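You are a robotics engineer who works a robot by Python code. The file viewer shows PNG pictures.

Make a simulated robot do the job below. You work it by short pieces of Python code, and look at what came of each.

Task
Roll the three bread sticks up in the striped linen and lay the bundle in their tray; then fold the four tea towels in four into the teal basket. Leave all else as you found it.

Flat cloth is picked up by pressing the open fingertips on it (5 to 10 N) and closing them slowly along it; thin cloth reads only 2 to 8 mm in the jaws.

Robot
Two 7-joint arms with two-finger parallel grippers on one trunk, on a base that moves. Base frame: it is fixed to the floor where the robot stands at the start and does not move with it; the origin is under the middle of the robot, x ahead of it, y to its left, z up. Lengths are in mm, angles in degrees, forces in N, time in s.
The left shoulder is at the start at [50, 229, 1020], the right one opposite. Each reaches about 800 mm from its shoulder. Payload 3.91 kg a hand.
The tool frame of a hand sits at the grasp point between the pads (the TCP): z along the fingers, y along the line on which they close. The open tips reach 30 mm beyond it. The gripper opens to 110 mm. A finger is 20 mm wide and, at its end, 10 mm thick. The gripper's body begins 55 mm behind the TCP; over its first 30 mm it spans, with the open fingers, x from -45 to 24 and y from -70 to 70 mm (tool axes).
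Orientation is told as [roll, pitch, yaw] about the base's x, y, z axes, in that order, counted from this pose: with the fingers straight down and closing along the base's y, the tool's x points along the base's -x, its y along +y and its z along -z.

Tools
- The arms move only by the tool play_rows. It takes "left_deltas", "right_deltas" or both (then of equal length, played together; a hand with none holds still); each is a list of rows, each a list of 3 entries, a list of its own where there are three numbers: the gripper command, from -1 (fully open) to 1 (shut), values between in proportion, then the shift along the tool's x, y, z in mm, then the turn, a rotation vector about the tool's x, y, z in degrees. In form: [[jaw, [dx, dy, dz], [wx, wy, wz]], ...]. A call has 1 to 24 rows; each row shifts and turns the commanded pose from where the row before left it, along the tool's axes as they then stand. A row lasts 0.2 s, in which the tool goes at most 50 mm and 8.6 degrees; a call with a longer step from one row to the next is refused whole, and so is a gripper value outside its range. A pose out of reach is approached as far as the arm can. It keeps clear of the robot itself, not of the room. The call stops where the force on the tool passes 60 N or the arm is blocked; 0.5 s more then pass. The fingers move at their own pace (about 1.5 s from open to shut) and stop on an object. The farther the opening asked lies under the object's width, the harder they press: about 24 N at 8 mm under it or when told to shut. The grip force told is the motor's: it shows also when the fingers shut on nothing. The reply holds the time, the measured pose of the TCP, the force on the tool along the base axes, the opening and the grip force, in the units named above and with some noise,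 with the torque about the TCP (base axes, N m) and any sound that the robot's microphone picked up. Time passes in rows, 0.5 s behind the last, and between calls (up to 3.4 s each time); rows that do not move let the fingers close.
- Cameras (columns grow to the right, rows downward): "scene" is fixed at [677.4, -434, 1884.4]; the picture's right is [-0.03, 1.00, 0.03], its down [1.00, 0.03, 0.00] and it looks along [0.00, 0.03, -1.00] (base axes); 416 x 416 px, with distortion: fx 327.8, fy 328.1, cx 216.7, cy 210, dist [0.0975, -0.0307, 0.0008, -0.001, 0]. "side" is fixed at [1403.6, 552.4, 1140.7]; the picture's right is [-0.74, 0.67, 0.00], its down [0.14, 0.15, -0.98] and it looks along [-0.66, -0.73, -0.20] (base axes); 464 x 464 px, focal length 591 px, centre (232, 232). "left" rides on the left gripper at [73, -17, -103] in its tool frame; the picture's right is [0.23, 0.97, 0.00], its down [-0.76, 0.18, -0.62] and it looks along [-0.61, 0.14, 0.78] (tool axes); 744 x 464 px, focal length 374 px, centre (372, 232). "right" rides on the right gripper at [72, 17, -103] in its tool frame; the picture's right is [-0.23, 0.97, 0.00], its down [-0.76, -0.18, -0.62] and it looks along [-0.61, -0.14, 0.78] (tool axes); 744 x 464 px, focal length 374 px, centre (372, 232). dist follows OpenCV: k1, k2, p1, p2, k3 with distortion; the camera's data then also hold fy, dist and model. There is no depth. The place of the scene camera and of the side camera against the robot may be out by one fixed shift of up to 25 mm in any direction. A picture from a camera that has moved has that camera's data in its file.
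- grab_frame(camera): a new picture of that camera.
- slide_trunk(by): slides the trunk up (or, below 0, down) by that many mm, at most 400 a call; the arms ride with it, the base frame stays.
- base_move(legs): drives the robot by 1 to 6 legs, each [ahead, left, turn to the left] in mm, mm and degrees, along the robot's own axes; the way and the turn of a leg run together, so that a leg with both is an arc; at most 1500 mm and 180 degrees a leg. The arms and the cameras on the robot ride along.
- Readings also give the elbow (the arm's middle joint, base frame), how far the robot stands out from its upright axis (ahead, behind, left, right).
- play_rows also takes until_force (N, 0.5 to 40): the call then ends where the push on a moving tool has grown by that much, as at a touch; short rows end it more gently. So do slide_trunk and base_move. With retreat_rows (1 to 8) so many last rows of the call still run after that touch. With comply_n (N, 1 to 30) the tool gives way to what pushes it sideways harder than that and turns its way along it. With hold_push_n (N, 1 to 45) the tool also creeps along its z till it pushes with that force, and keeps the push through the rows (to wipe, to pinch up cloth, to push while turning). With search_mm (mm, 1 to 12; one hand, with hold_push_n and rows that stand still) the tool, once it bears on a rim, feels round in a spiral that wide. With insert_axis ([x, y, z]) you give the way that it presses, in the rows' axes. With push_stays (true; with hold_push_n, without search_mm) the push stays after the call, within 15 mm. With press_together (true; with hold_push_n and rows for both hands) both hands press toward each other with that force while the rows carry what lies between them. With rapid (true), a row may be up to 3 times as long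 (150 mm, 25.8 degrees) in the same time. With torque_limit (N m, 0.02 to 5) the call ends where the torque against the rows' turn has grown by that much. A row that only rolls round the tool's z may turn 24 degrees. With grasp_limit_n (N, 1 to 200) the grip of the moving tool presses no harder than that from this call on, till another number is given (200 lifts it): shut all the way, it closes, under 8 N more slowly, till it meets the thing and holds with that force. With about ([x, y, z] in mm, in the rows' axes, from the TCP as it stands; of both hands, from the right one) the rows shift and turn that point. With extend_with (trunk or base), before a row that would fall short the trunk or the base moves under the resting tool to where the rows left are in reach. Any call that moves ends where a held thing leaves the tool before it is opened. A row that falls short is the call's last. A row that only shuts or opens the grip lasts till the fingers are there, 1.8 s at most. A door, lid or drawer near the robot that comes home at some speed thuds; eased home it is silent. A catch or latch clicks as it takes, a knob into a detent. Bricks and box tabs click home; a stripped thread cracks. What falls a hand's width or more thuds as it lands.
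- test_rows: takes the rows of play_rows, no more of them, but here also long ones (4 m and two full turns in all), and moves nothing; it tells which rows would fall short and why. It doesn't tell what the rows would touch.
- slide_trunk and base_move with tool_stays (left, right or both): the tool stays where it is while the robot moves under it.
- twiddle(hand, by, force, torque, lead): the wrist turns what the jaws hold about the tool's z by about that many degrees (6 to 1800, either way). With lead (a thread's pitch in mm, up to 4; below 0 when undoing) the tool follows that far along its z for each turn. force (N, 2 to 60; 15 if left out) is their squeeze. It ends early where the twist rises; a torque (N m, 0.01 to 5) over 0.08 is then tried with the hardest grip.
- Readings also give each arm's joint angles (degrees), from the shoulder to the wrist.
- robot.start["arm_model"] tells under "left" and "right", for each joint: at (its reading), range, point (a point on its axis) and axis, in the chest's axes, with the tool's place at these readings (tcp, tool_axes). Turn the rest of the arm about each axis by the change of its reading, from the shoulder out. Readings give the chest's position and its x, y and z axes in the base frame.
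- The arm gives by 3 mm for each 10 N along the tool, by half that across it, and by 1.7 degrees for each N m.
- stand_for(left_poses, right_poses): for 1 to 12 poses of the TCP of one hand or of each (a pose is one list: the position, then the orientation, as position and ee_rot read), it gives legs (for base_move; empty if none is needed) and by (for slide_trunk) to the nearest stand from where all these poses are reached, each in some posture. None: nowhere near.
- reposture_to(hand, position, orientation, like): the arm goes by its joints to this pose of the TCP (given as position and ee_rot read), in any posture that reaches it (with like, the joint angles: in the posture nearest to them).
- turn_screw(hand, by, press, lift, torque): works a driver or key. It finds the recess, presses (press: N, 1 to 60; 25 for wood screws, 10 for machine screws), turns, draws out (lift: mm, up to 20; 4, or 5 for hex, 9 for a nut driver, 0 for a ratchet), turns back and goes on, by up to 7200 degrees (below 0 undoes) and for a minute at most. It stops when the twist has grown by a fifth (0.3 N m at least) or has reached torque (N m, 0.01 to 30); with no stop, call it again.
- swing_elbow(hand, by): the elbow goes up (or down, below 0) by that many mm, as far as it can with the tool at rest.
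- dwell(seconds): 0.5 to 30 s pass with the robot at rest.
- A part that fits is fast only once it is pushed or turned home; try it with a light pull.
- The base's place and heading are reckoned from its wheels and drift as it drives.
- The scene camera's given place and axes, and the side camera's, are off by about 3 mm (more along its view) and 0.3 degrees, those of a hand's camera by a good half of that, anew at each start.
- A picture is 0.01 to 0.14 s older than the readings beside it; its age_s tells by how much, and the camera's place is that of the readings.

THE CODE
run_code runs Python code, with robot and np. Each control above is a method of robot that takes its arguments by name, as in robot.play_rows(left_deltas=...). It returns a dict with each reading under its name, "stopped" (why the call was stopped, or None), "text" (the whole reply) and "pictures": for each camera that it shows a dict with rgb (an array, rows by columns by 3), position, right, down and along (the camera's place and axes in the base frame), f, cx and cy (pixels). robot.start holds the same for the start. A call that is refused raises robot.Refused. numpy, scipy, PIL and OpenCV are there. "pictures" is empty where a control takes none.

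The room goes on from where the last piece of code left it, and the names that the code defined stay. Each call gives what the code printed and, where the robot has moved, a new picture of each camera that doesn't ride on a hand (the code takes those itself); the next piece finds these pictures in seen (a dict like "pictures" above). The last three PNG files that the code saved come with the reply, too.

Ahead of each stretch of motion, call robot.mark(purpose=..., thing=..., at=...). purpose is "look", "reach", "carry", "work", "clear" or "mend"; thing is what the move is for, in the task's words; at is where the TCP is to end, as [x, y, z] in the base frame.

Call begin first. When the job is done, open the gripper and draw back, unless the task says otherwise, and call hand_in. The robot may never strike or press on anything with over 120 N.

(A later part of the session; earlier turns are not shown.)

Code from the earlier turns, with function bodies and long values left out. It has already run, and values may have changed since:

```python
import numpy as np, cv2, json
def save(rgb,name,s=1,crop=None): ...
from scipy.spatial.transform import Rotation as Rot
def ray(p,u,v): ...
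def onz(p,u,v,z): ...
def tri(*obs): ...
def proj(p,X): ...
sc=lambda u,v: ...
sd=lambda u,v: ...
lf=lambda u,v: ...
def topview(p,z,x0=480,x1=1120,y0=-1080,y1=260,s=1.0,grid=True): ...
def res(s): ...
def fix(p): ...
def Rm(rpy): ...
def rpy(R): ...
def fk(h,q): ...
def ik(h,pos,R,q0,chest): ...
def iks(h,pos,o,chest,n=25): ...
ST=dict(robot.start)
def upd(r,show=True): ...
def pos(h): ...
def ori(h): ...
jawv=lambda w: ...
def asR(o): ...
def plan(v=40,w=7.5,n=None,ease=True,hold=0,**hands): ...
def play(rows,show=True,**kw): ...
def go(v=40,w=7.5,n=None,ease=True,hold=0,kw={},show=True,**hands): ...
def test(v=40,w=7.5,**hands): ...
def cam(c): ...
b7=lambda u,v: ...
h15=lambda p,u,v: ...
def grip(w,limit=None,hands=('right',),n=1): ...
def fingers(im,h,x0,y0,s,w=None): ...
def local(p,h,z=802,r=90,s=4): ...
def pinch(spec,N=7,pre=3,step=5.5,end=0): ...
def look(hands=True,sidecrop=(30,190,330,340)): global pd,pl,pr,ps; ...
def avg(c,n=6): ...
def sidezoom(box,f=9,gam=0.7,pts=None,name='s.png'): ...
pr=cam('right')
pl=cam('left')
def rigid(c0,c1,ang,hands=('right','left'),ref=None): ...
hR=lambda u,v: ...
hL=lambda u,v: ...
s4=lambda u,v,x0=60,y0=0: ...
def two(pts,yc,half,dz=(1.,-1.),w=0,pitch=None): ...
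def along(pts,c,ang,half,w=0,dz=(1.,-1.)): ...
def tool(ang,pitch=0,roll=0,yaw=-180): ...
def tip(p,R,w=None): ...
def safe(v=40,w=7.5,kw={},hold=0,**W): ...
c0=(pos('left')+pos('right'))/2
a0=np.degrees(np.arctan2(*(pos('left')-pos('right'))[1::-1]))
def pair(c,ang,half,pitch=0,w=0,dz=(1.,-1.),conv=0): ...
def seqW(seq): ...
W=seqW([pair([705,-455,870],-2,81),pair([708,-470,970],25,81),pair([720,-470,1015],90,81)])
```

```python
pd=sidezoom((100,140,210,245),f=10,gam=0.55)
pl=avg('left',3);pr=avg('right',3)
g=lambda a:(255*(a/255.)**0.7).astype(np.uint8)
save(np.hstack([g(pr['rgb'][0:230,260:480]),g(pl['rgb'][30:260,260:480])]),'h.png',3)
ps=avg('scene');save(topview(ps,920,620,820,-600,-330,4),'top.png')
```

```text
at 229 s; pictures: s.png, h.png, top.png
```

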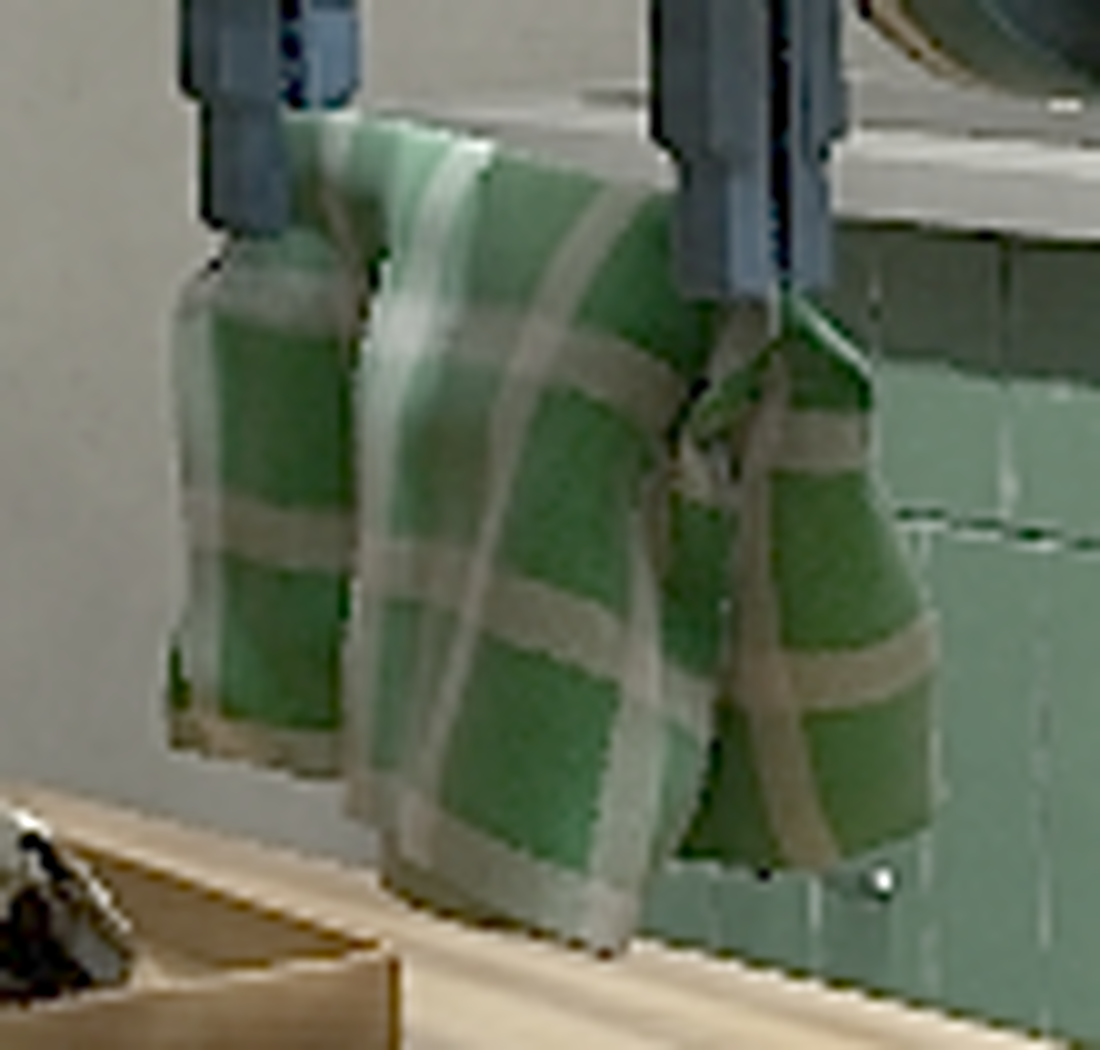

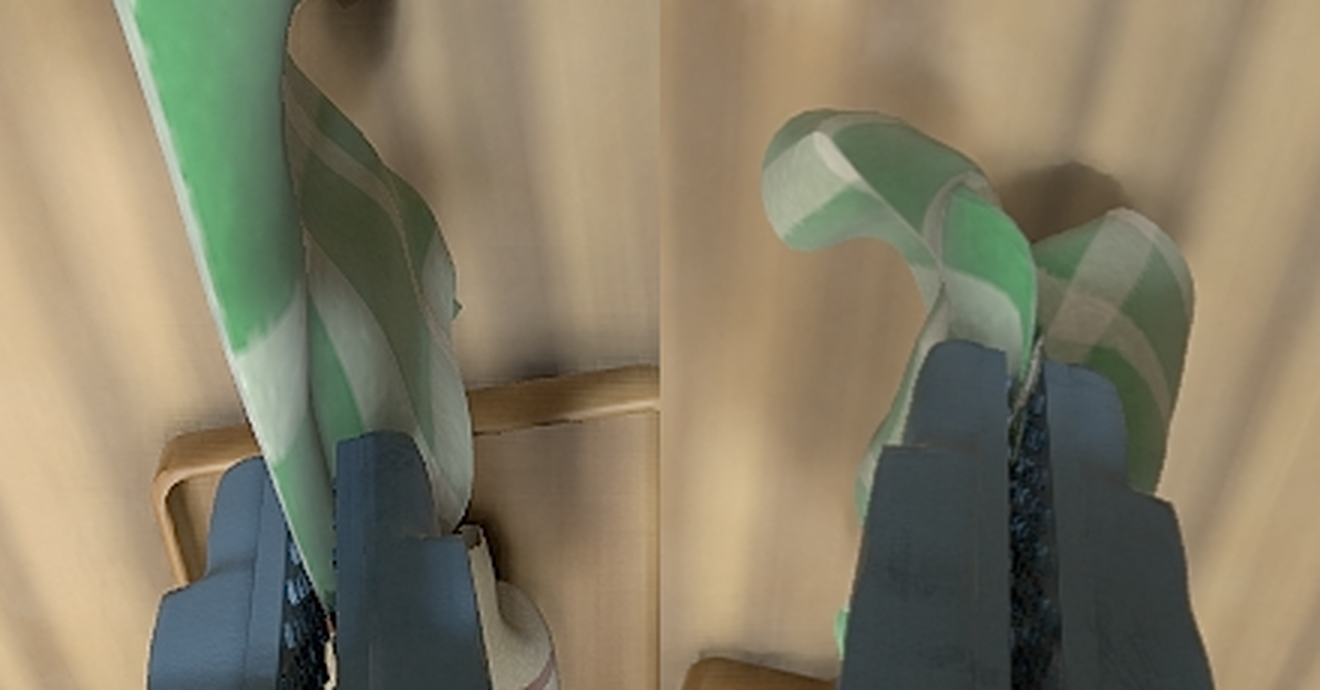

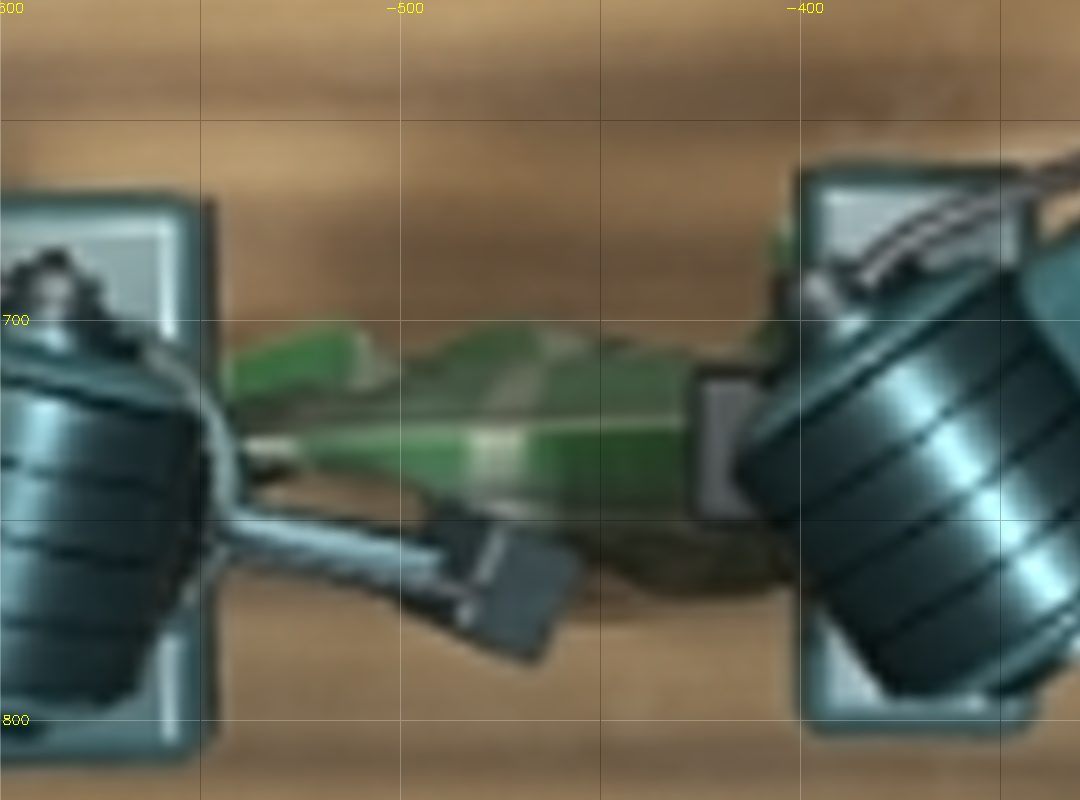

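```python
robot.mark(purpose='carry',thing='green tea towel into the teal basket',at=[885,-960,843])
W=seqW([pair([820,-530,1040],90,81,-12),pair([930,-585,1040],91,81,-36)])
if safe(v=25,**W):
    upd(robot.base_move(legs=[[0,-296,0.5]]));print(ST['robot x, y, heading'])
    look(sidecrop=None)
    save(topview(ps,865,780,1130,-1040,-600,3),'top.png')
```

```text
t 231.5 stopped None
  left [911.0, -505.2, 1063.8] [36.0, 0.2, -88.9] F [-0.6, 0.2, 0.1] w 3.3 g 7.9 q [127, 5, -128, 72, -76, 56, 153]
  right [913.1, -666.7, 1065.6] [36.2, -0.1, -88.8] F [0.4, 0.2, -0.4] w 4.2 g 24.1 q [102, 28, -87, 81, -109, 78, -37]
  | left joints allow a turn about the tool's z of: [320.0, -20.0]
  | right joints allow a turn about the tool's z of: [240.0, -130.0]
t 234.8 stopped None
  left [910.0, -791.8, 1064.0] [35.9, 0.2, -88.5] F [-0.5, -0.1, 0.3] w 3.3 g 8.0 q [127, 5, -128, 72, -76, 56, 153]
  right [912.7, -953.2, 1065.7] [36.2, -0.1, -88.4] F [0.4, 0.0, -0.8] w 4.2 g 24.2 q [102, 28, -87, 81, -109, 78, -37]
[282.1, -827.6, -0.1]
at 235 s; pictures: scene, side, h.png, top.png
```

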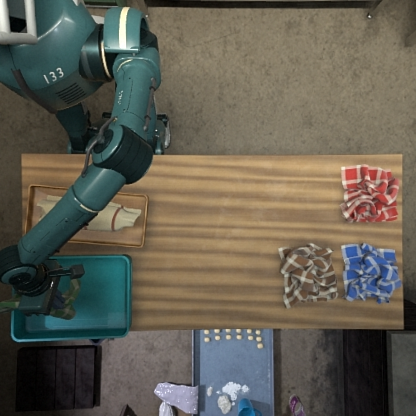

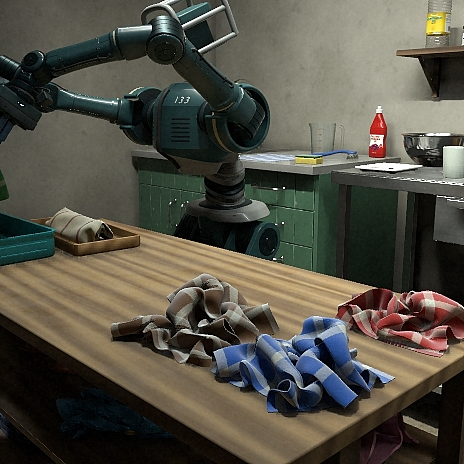

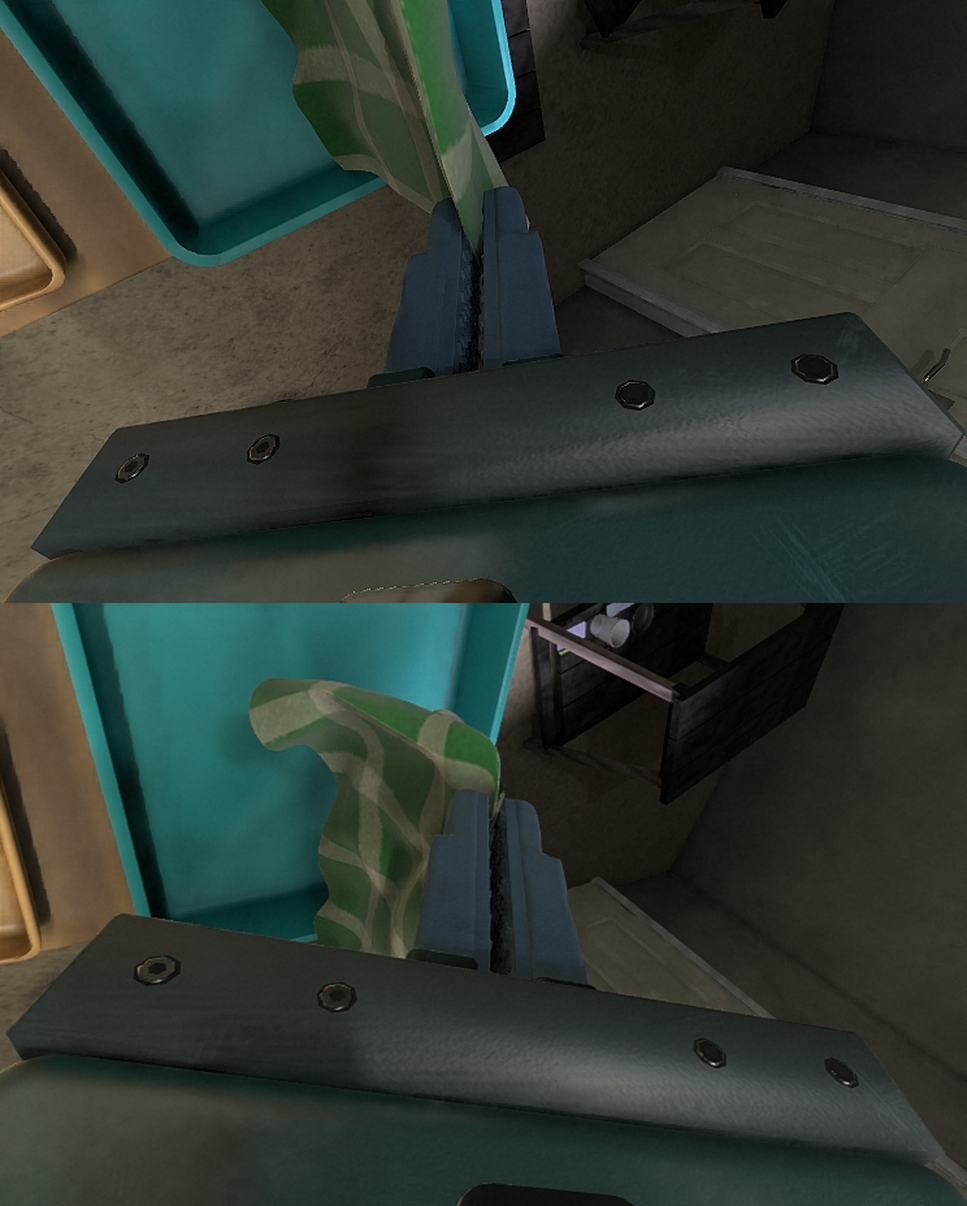

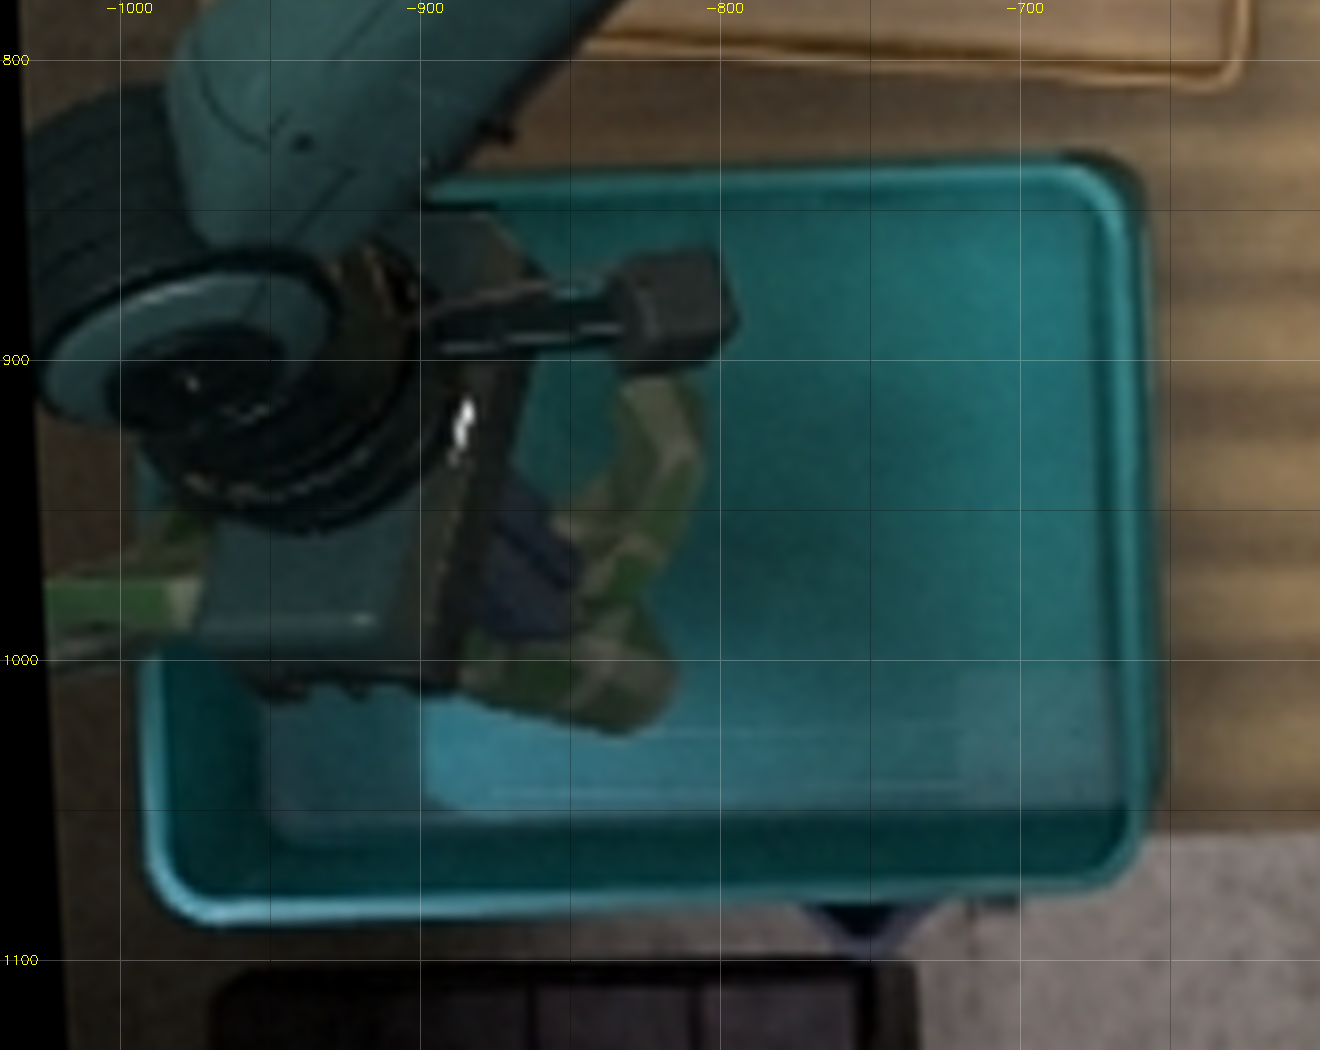

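```python
print([onz(*hR(*x),865)[:2].round(0) for x in[(0,35),(170,243),(225,264),(385,187),(490,133),(516,95),(502,0)]])
W=seqW([pair([1005,-868,1005],92,81,-48),pair([1022,-868,968],92,81,-50),pair([1005,-869,932],92,81,-46),pair([950,-871,870],92,81,-35),pair([900,-872,820],92,81,-24)])
if safe(v=18,**W):
    look(sidecrop=None)
    save(topview(avg('scene'),815,780,1130,-1040,-600,3),'top.png')
```

```text
[array([ 834., -876.]), array([ 842., -979.]), array([  859., -1002.]), array([  966., -1001.]), array([1054., -997.]), array([1082., -980.]), array([1083., -921.])]
t 239.6 stopped None
  left [884.7, -792.1, 847.6] [24.1, -0.1, -88.0] F [0.3, -0.2, 2.4] w 3.9 g 8.9 q [98, 8, -119, 72, -97, 56, 162]
  right [890.8, -954.4, 848.7] [23.7, 0.2, -88.1] F [0.3, 0.3, -0.3] w 4.2 g 24.2 q [83, 27, -94, 79, -114, 68, -34]
  | left joints allow a turn about the tool's z of: [330.0, -10.0]
  | right joints allow a turn about the tool's z of: [230.0, -140.0]
at 240 s; pictures: scene, side, h.png, top.png
```

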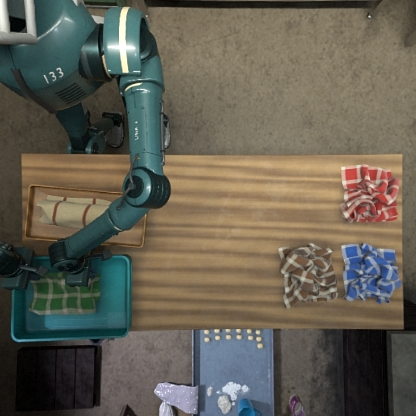

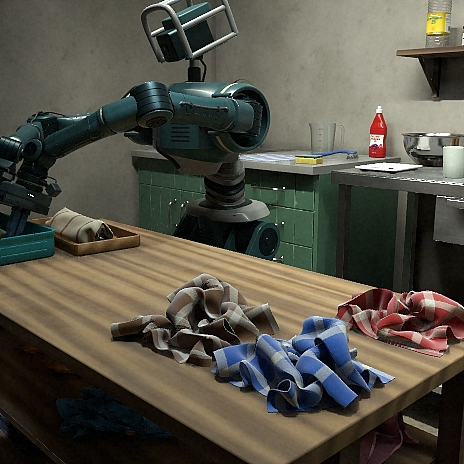

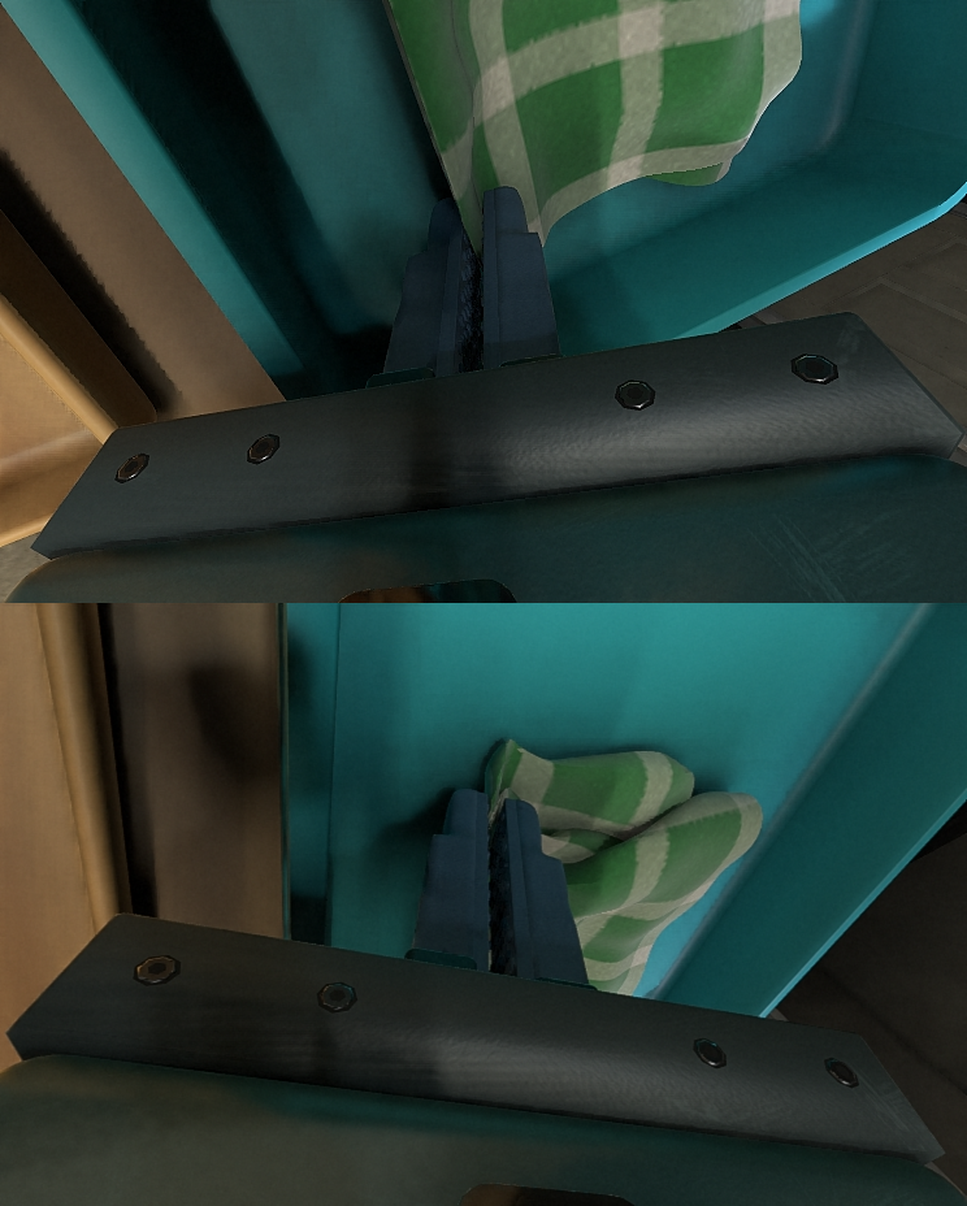

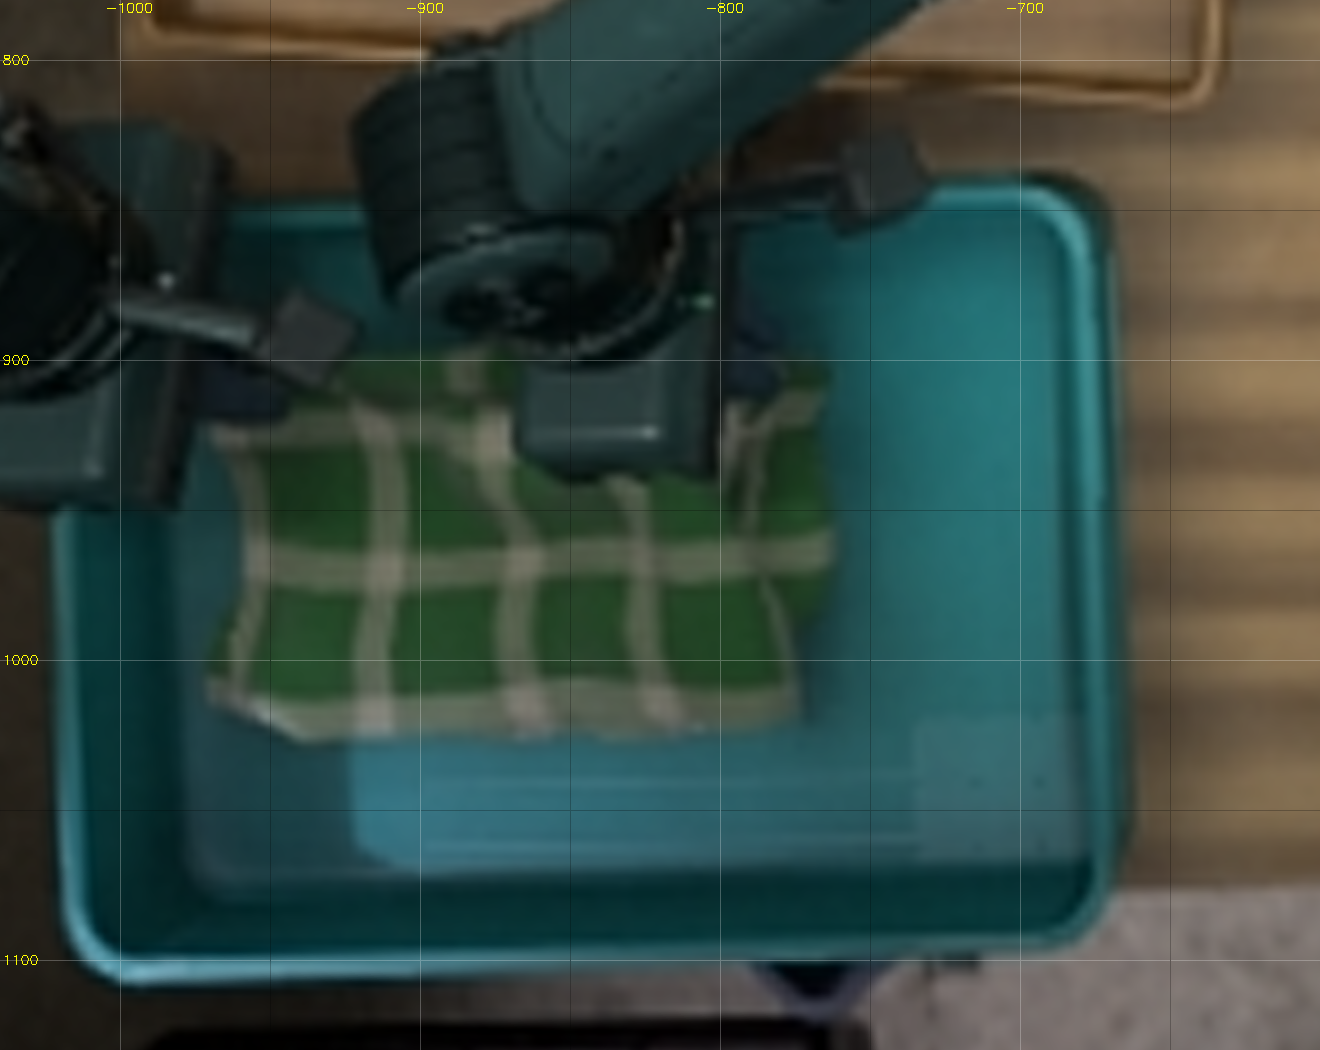

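```python
robot.mark(purpose='clear',thing='green tea towel',at=[760,-950,980])
W=seqW([pair([895,-872,819],92,81,-26,w=16),pair([888,-872,822],92,81,-26,w=30),pair([880,-872,850],92,81,-22,w=32),pair([858,-872,905],92,83,-14,w=34),pair([780,-865,950],92,100,0,w=34)])
if safe(v=[6,6,18,25,35],**W):
    look(sidecrop=None)
    save(topview(avg('scene'),815,780,1130,-1040,-600,3),'top.png')
```

```text
t 242.4 stopped None
  left [776.9, -765.3, 978.5] [0.3, 0.0, -88.2] F [0.0, 0.0, -0.1] w 33.4 g 0.0 q [110, 20, -106, 85, -70, 83, 153]
  right [782.9, -965.1, 980.7] [0.4, -0.1, -87.9] F [0.2, 0.2, -0.3] w 33.8 g 0.0 q [95, 32, -85, 90, -86, 98, -34]
  | left joints allow a turn about the tool's z of: [320.0, -20.0]
  | right joints allow a turn about the tool's z of: [210.0, -130.0]
at 242 s; pictures: scene, side, h.png, top.png
```

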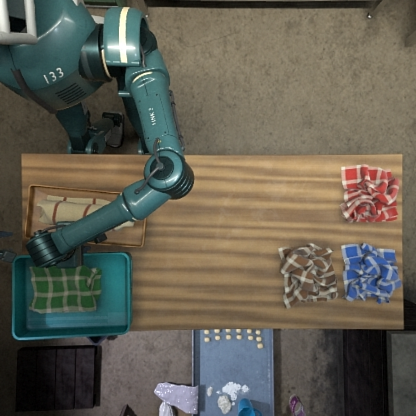

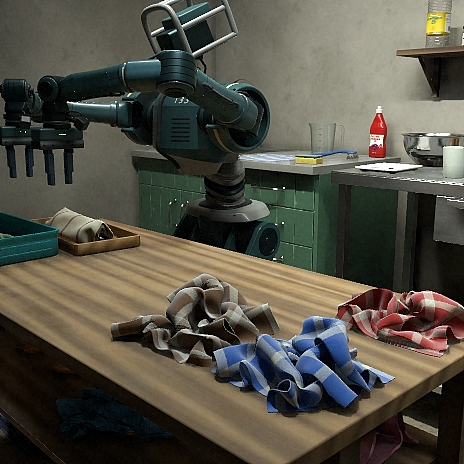

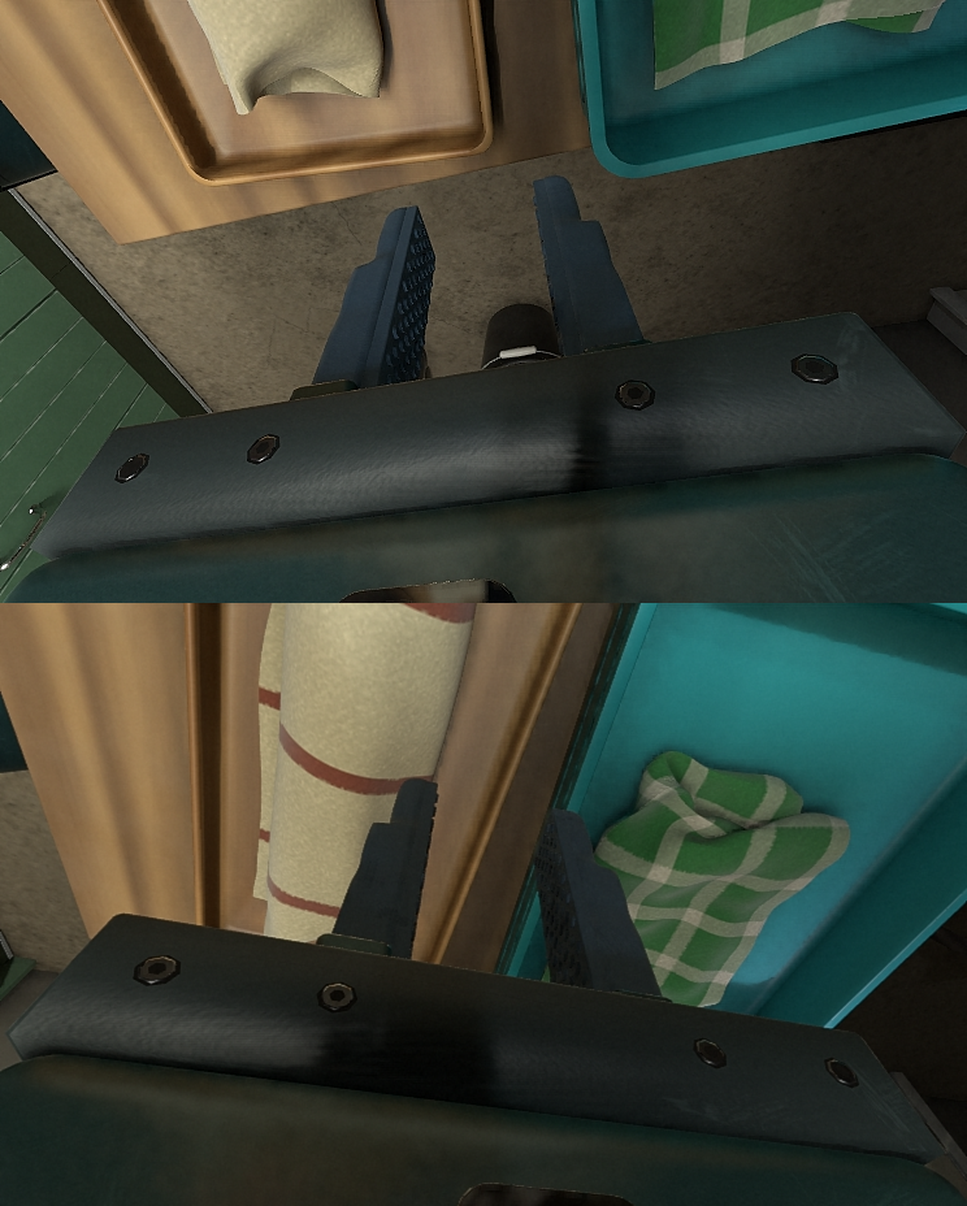

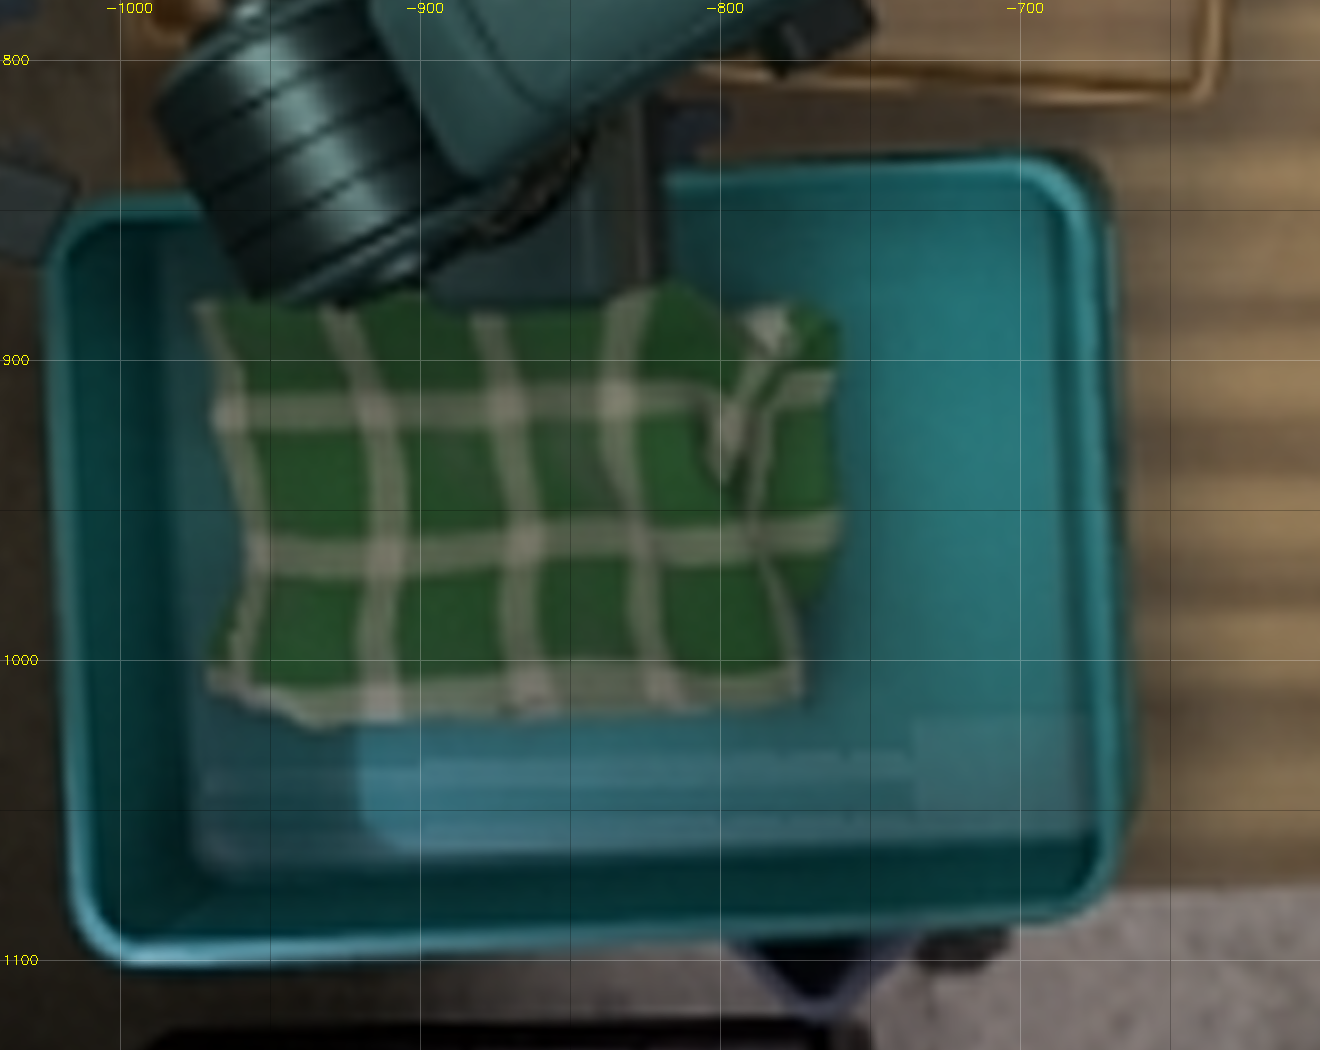

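```python
robot.mark(purpose='reach',thing='brown tea towel',at=[830,-175,833])
upd(robot.base_move(legs=[[2,660,0]]));print(ST['robot x, y, heading'])
look(sidecrop=(90,250,300,380))
save(topview(pl,815,740,1040,-240,60,3.5),'t.png')
```

```text
t 248.5 stopped None
  left [776.6, -120.5, 978.4] [-0.2, 0.0, -88.3] F [-0.2, 0.1, -0.1] w 33.4 g 0.0 q [110, 19, -106, 84, -70, 83, 153]
  right [781.9, -320.2, 980.3] [0.4, -0.2, -88.1] F [-0.2, 0.1, -0.1] w 33.8 g 0.2 q [95, 32, -85, 90, -86, 98, -34]
[282.6, -180.6, -0.1]
at 248 s; pictures: scene, side, h.png, s.png, t.png
```

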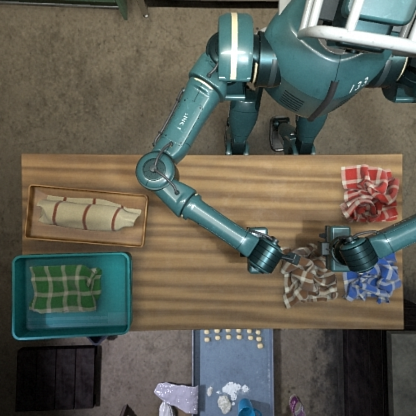

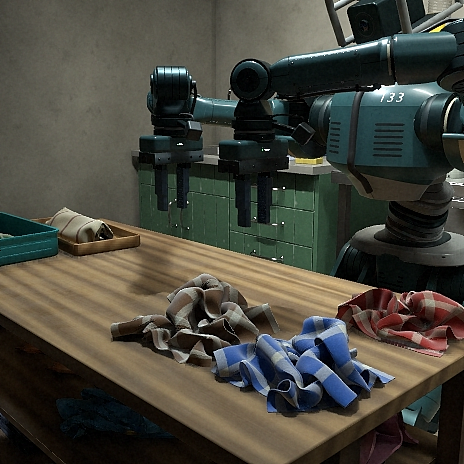

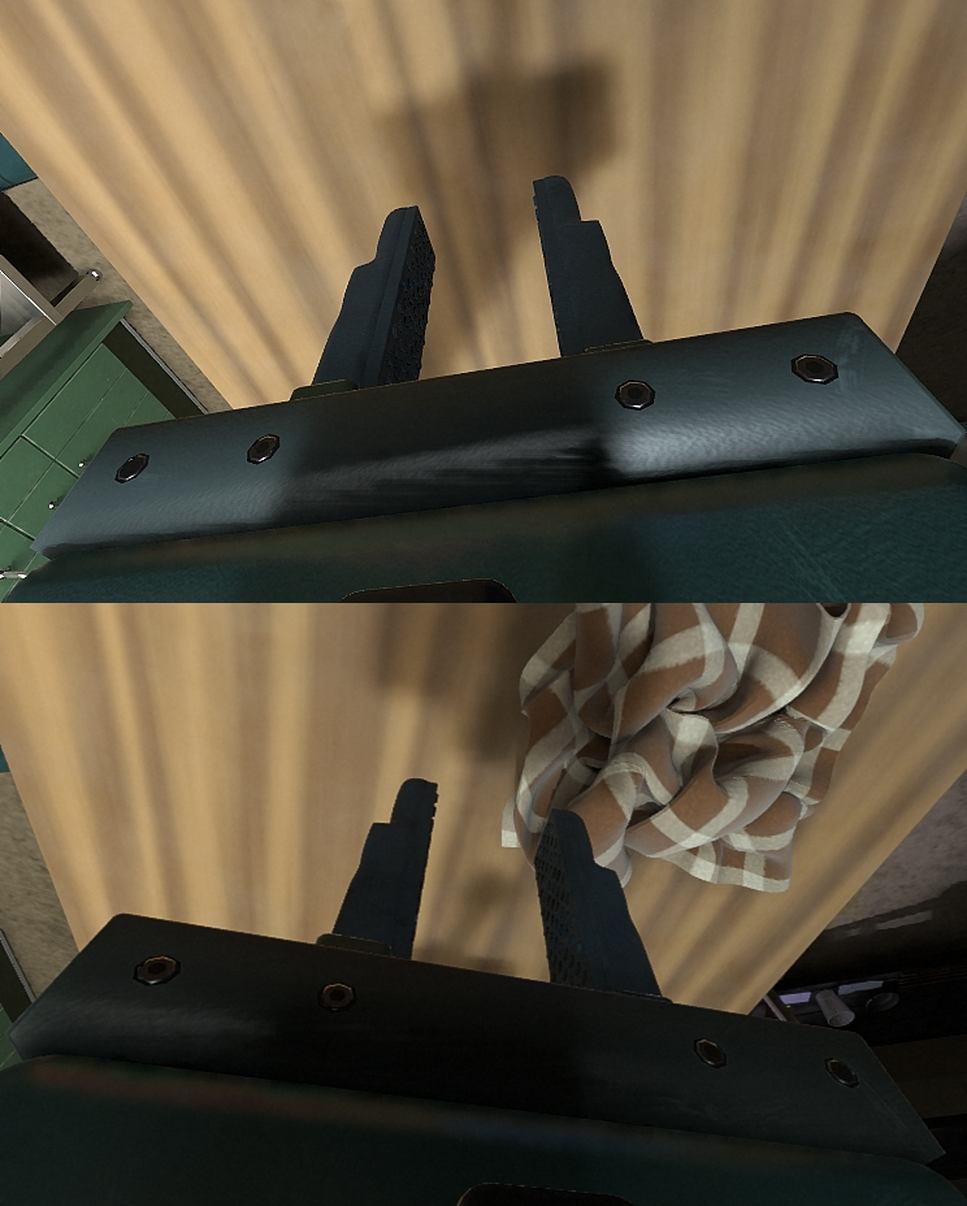

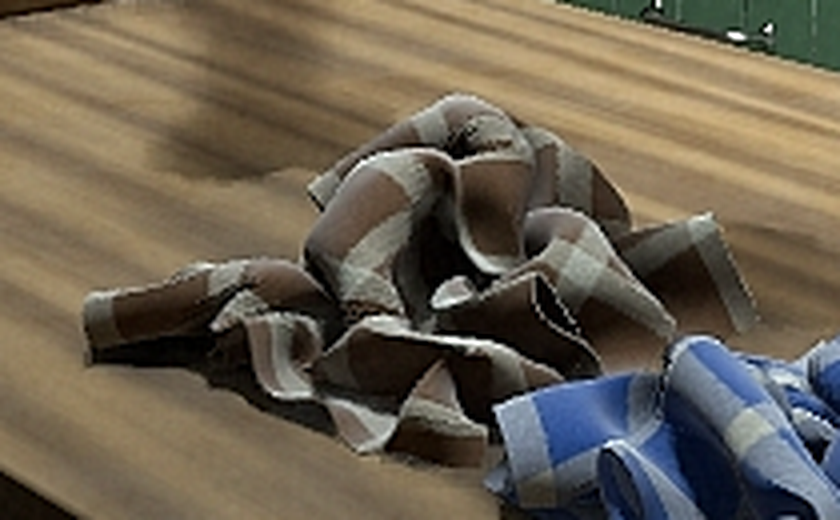

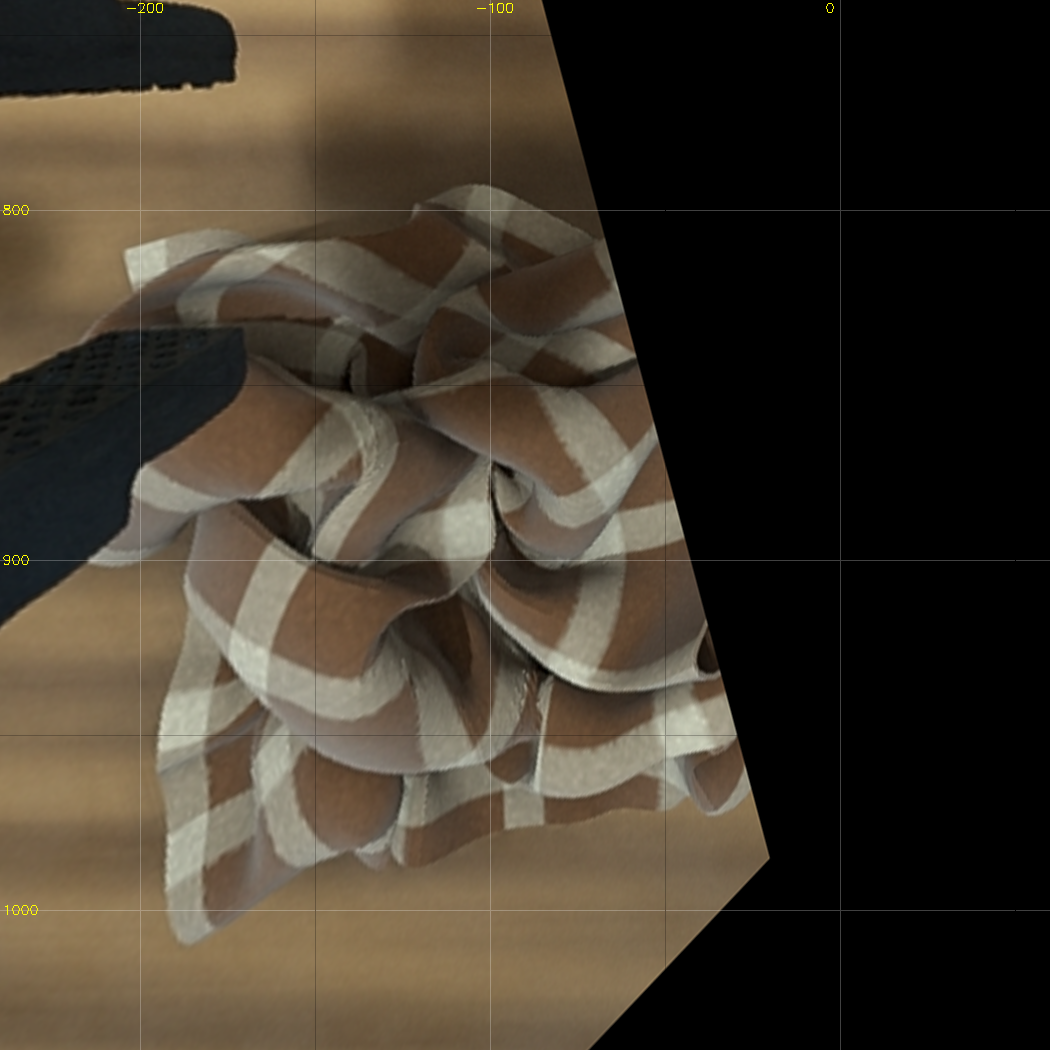

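```python
W=dict(right=[([795,-270,965],None,36),([805,-195,925],[0,0,-90],36)],
       left=[([785,-20,965],[0,0,180],36),([795,25,930],[0,0,96],36)])
if safe(w=8.2,**W):
    look(sidecrop=None)
    save(np.hstack([topview(pr,810,740,920,-270,-90,4),topview(pl,810,740,920,-100,80,4)]),'t.png')
    sidezoom((150,262,290,365),f=9,gam=0.6)
```

```text
t 253.6 stopped None
  left [794.9, 24.9, 929.8] [-0.1, 0.1, 95.8] F [-0.4, 0.4, 0.2] w 36.4 g 0.1 q [99, 41, -100, 90, -83, 86, -36]
  right [805.1, -195.6, 925.9] [0.1, 0.3, -90.1] F [-0.2, -0.2, -0.3] w 36.9 g 0.0 q [90, 11, -88, 72, -90, 92, -29]
  | left joints allow a turn about the tool's z of: [130.0, -210.0]
  | right joints allow a turn about the tool's z of: [200.0, -140.0]
at 254 s; pictures: scene, side, h.png, t.png, s.png
```

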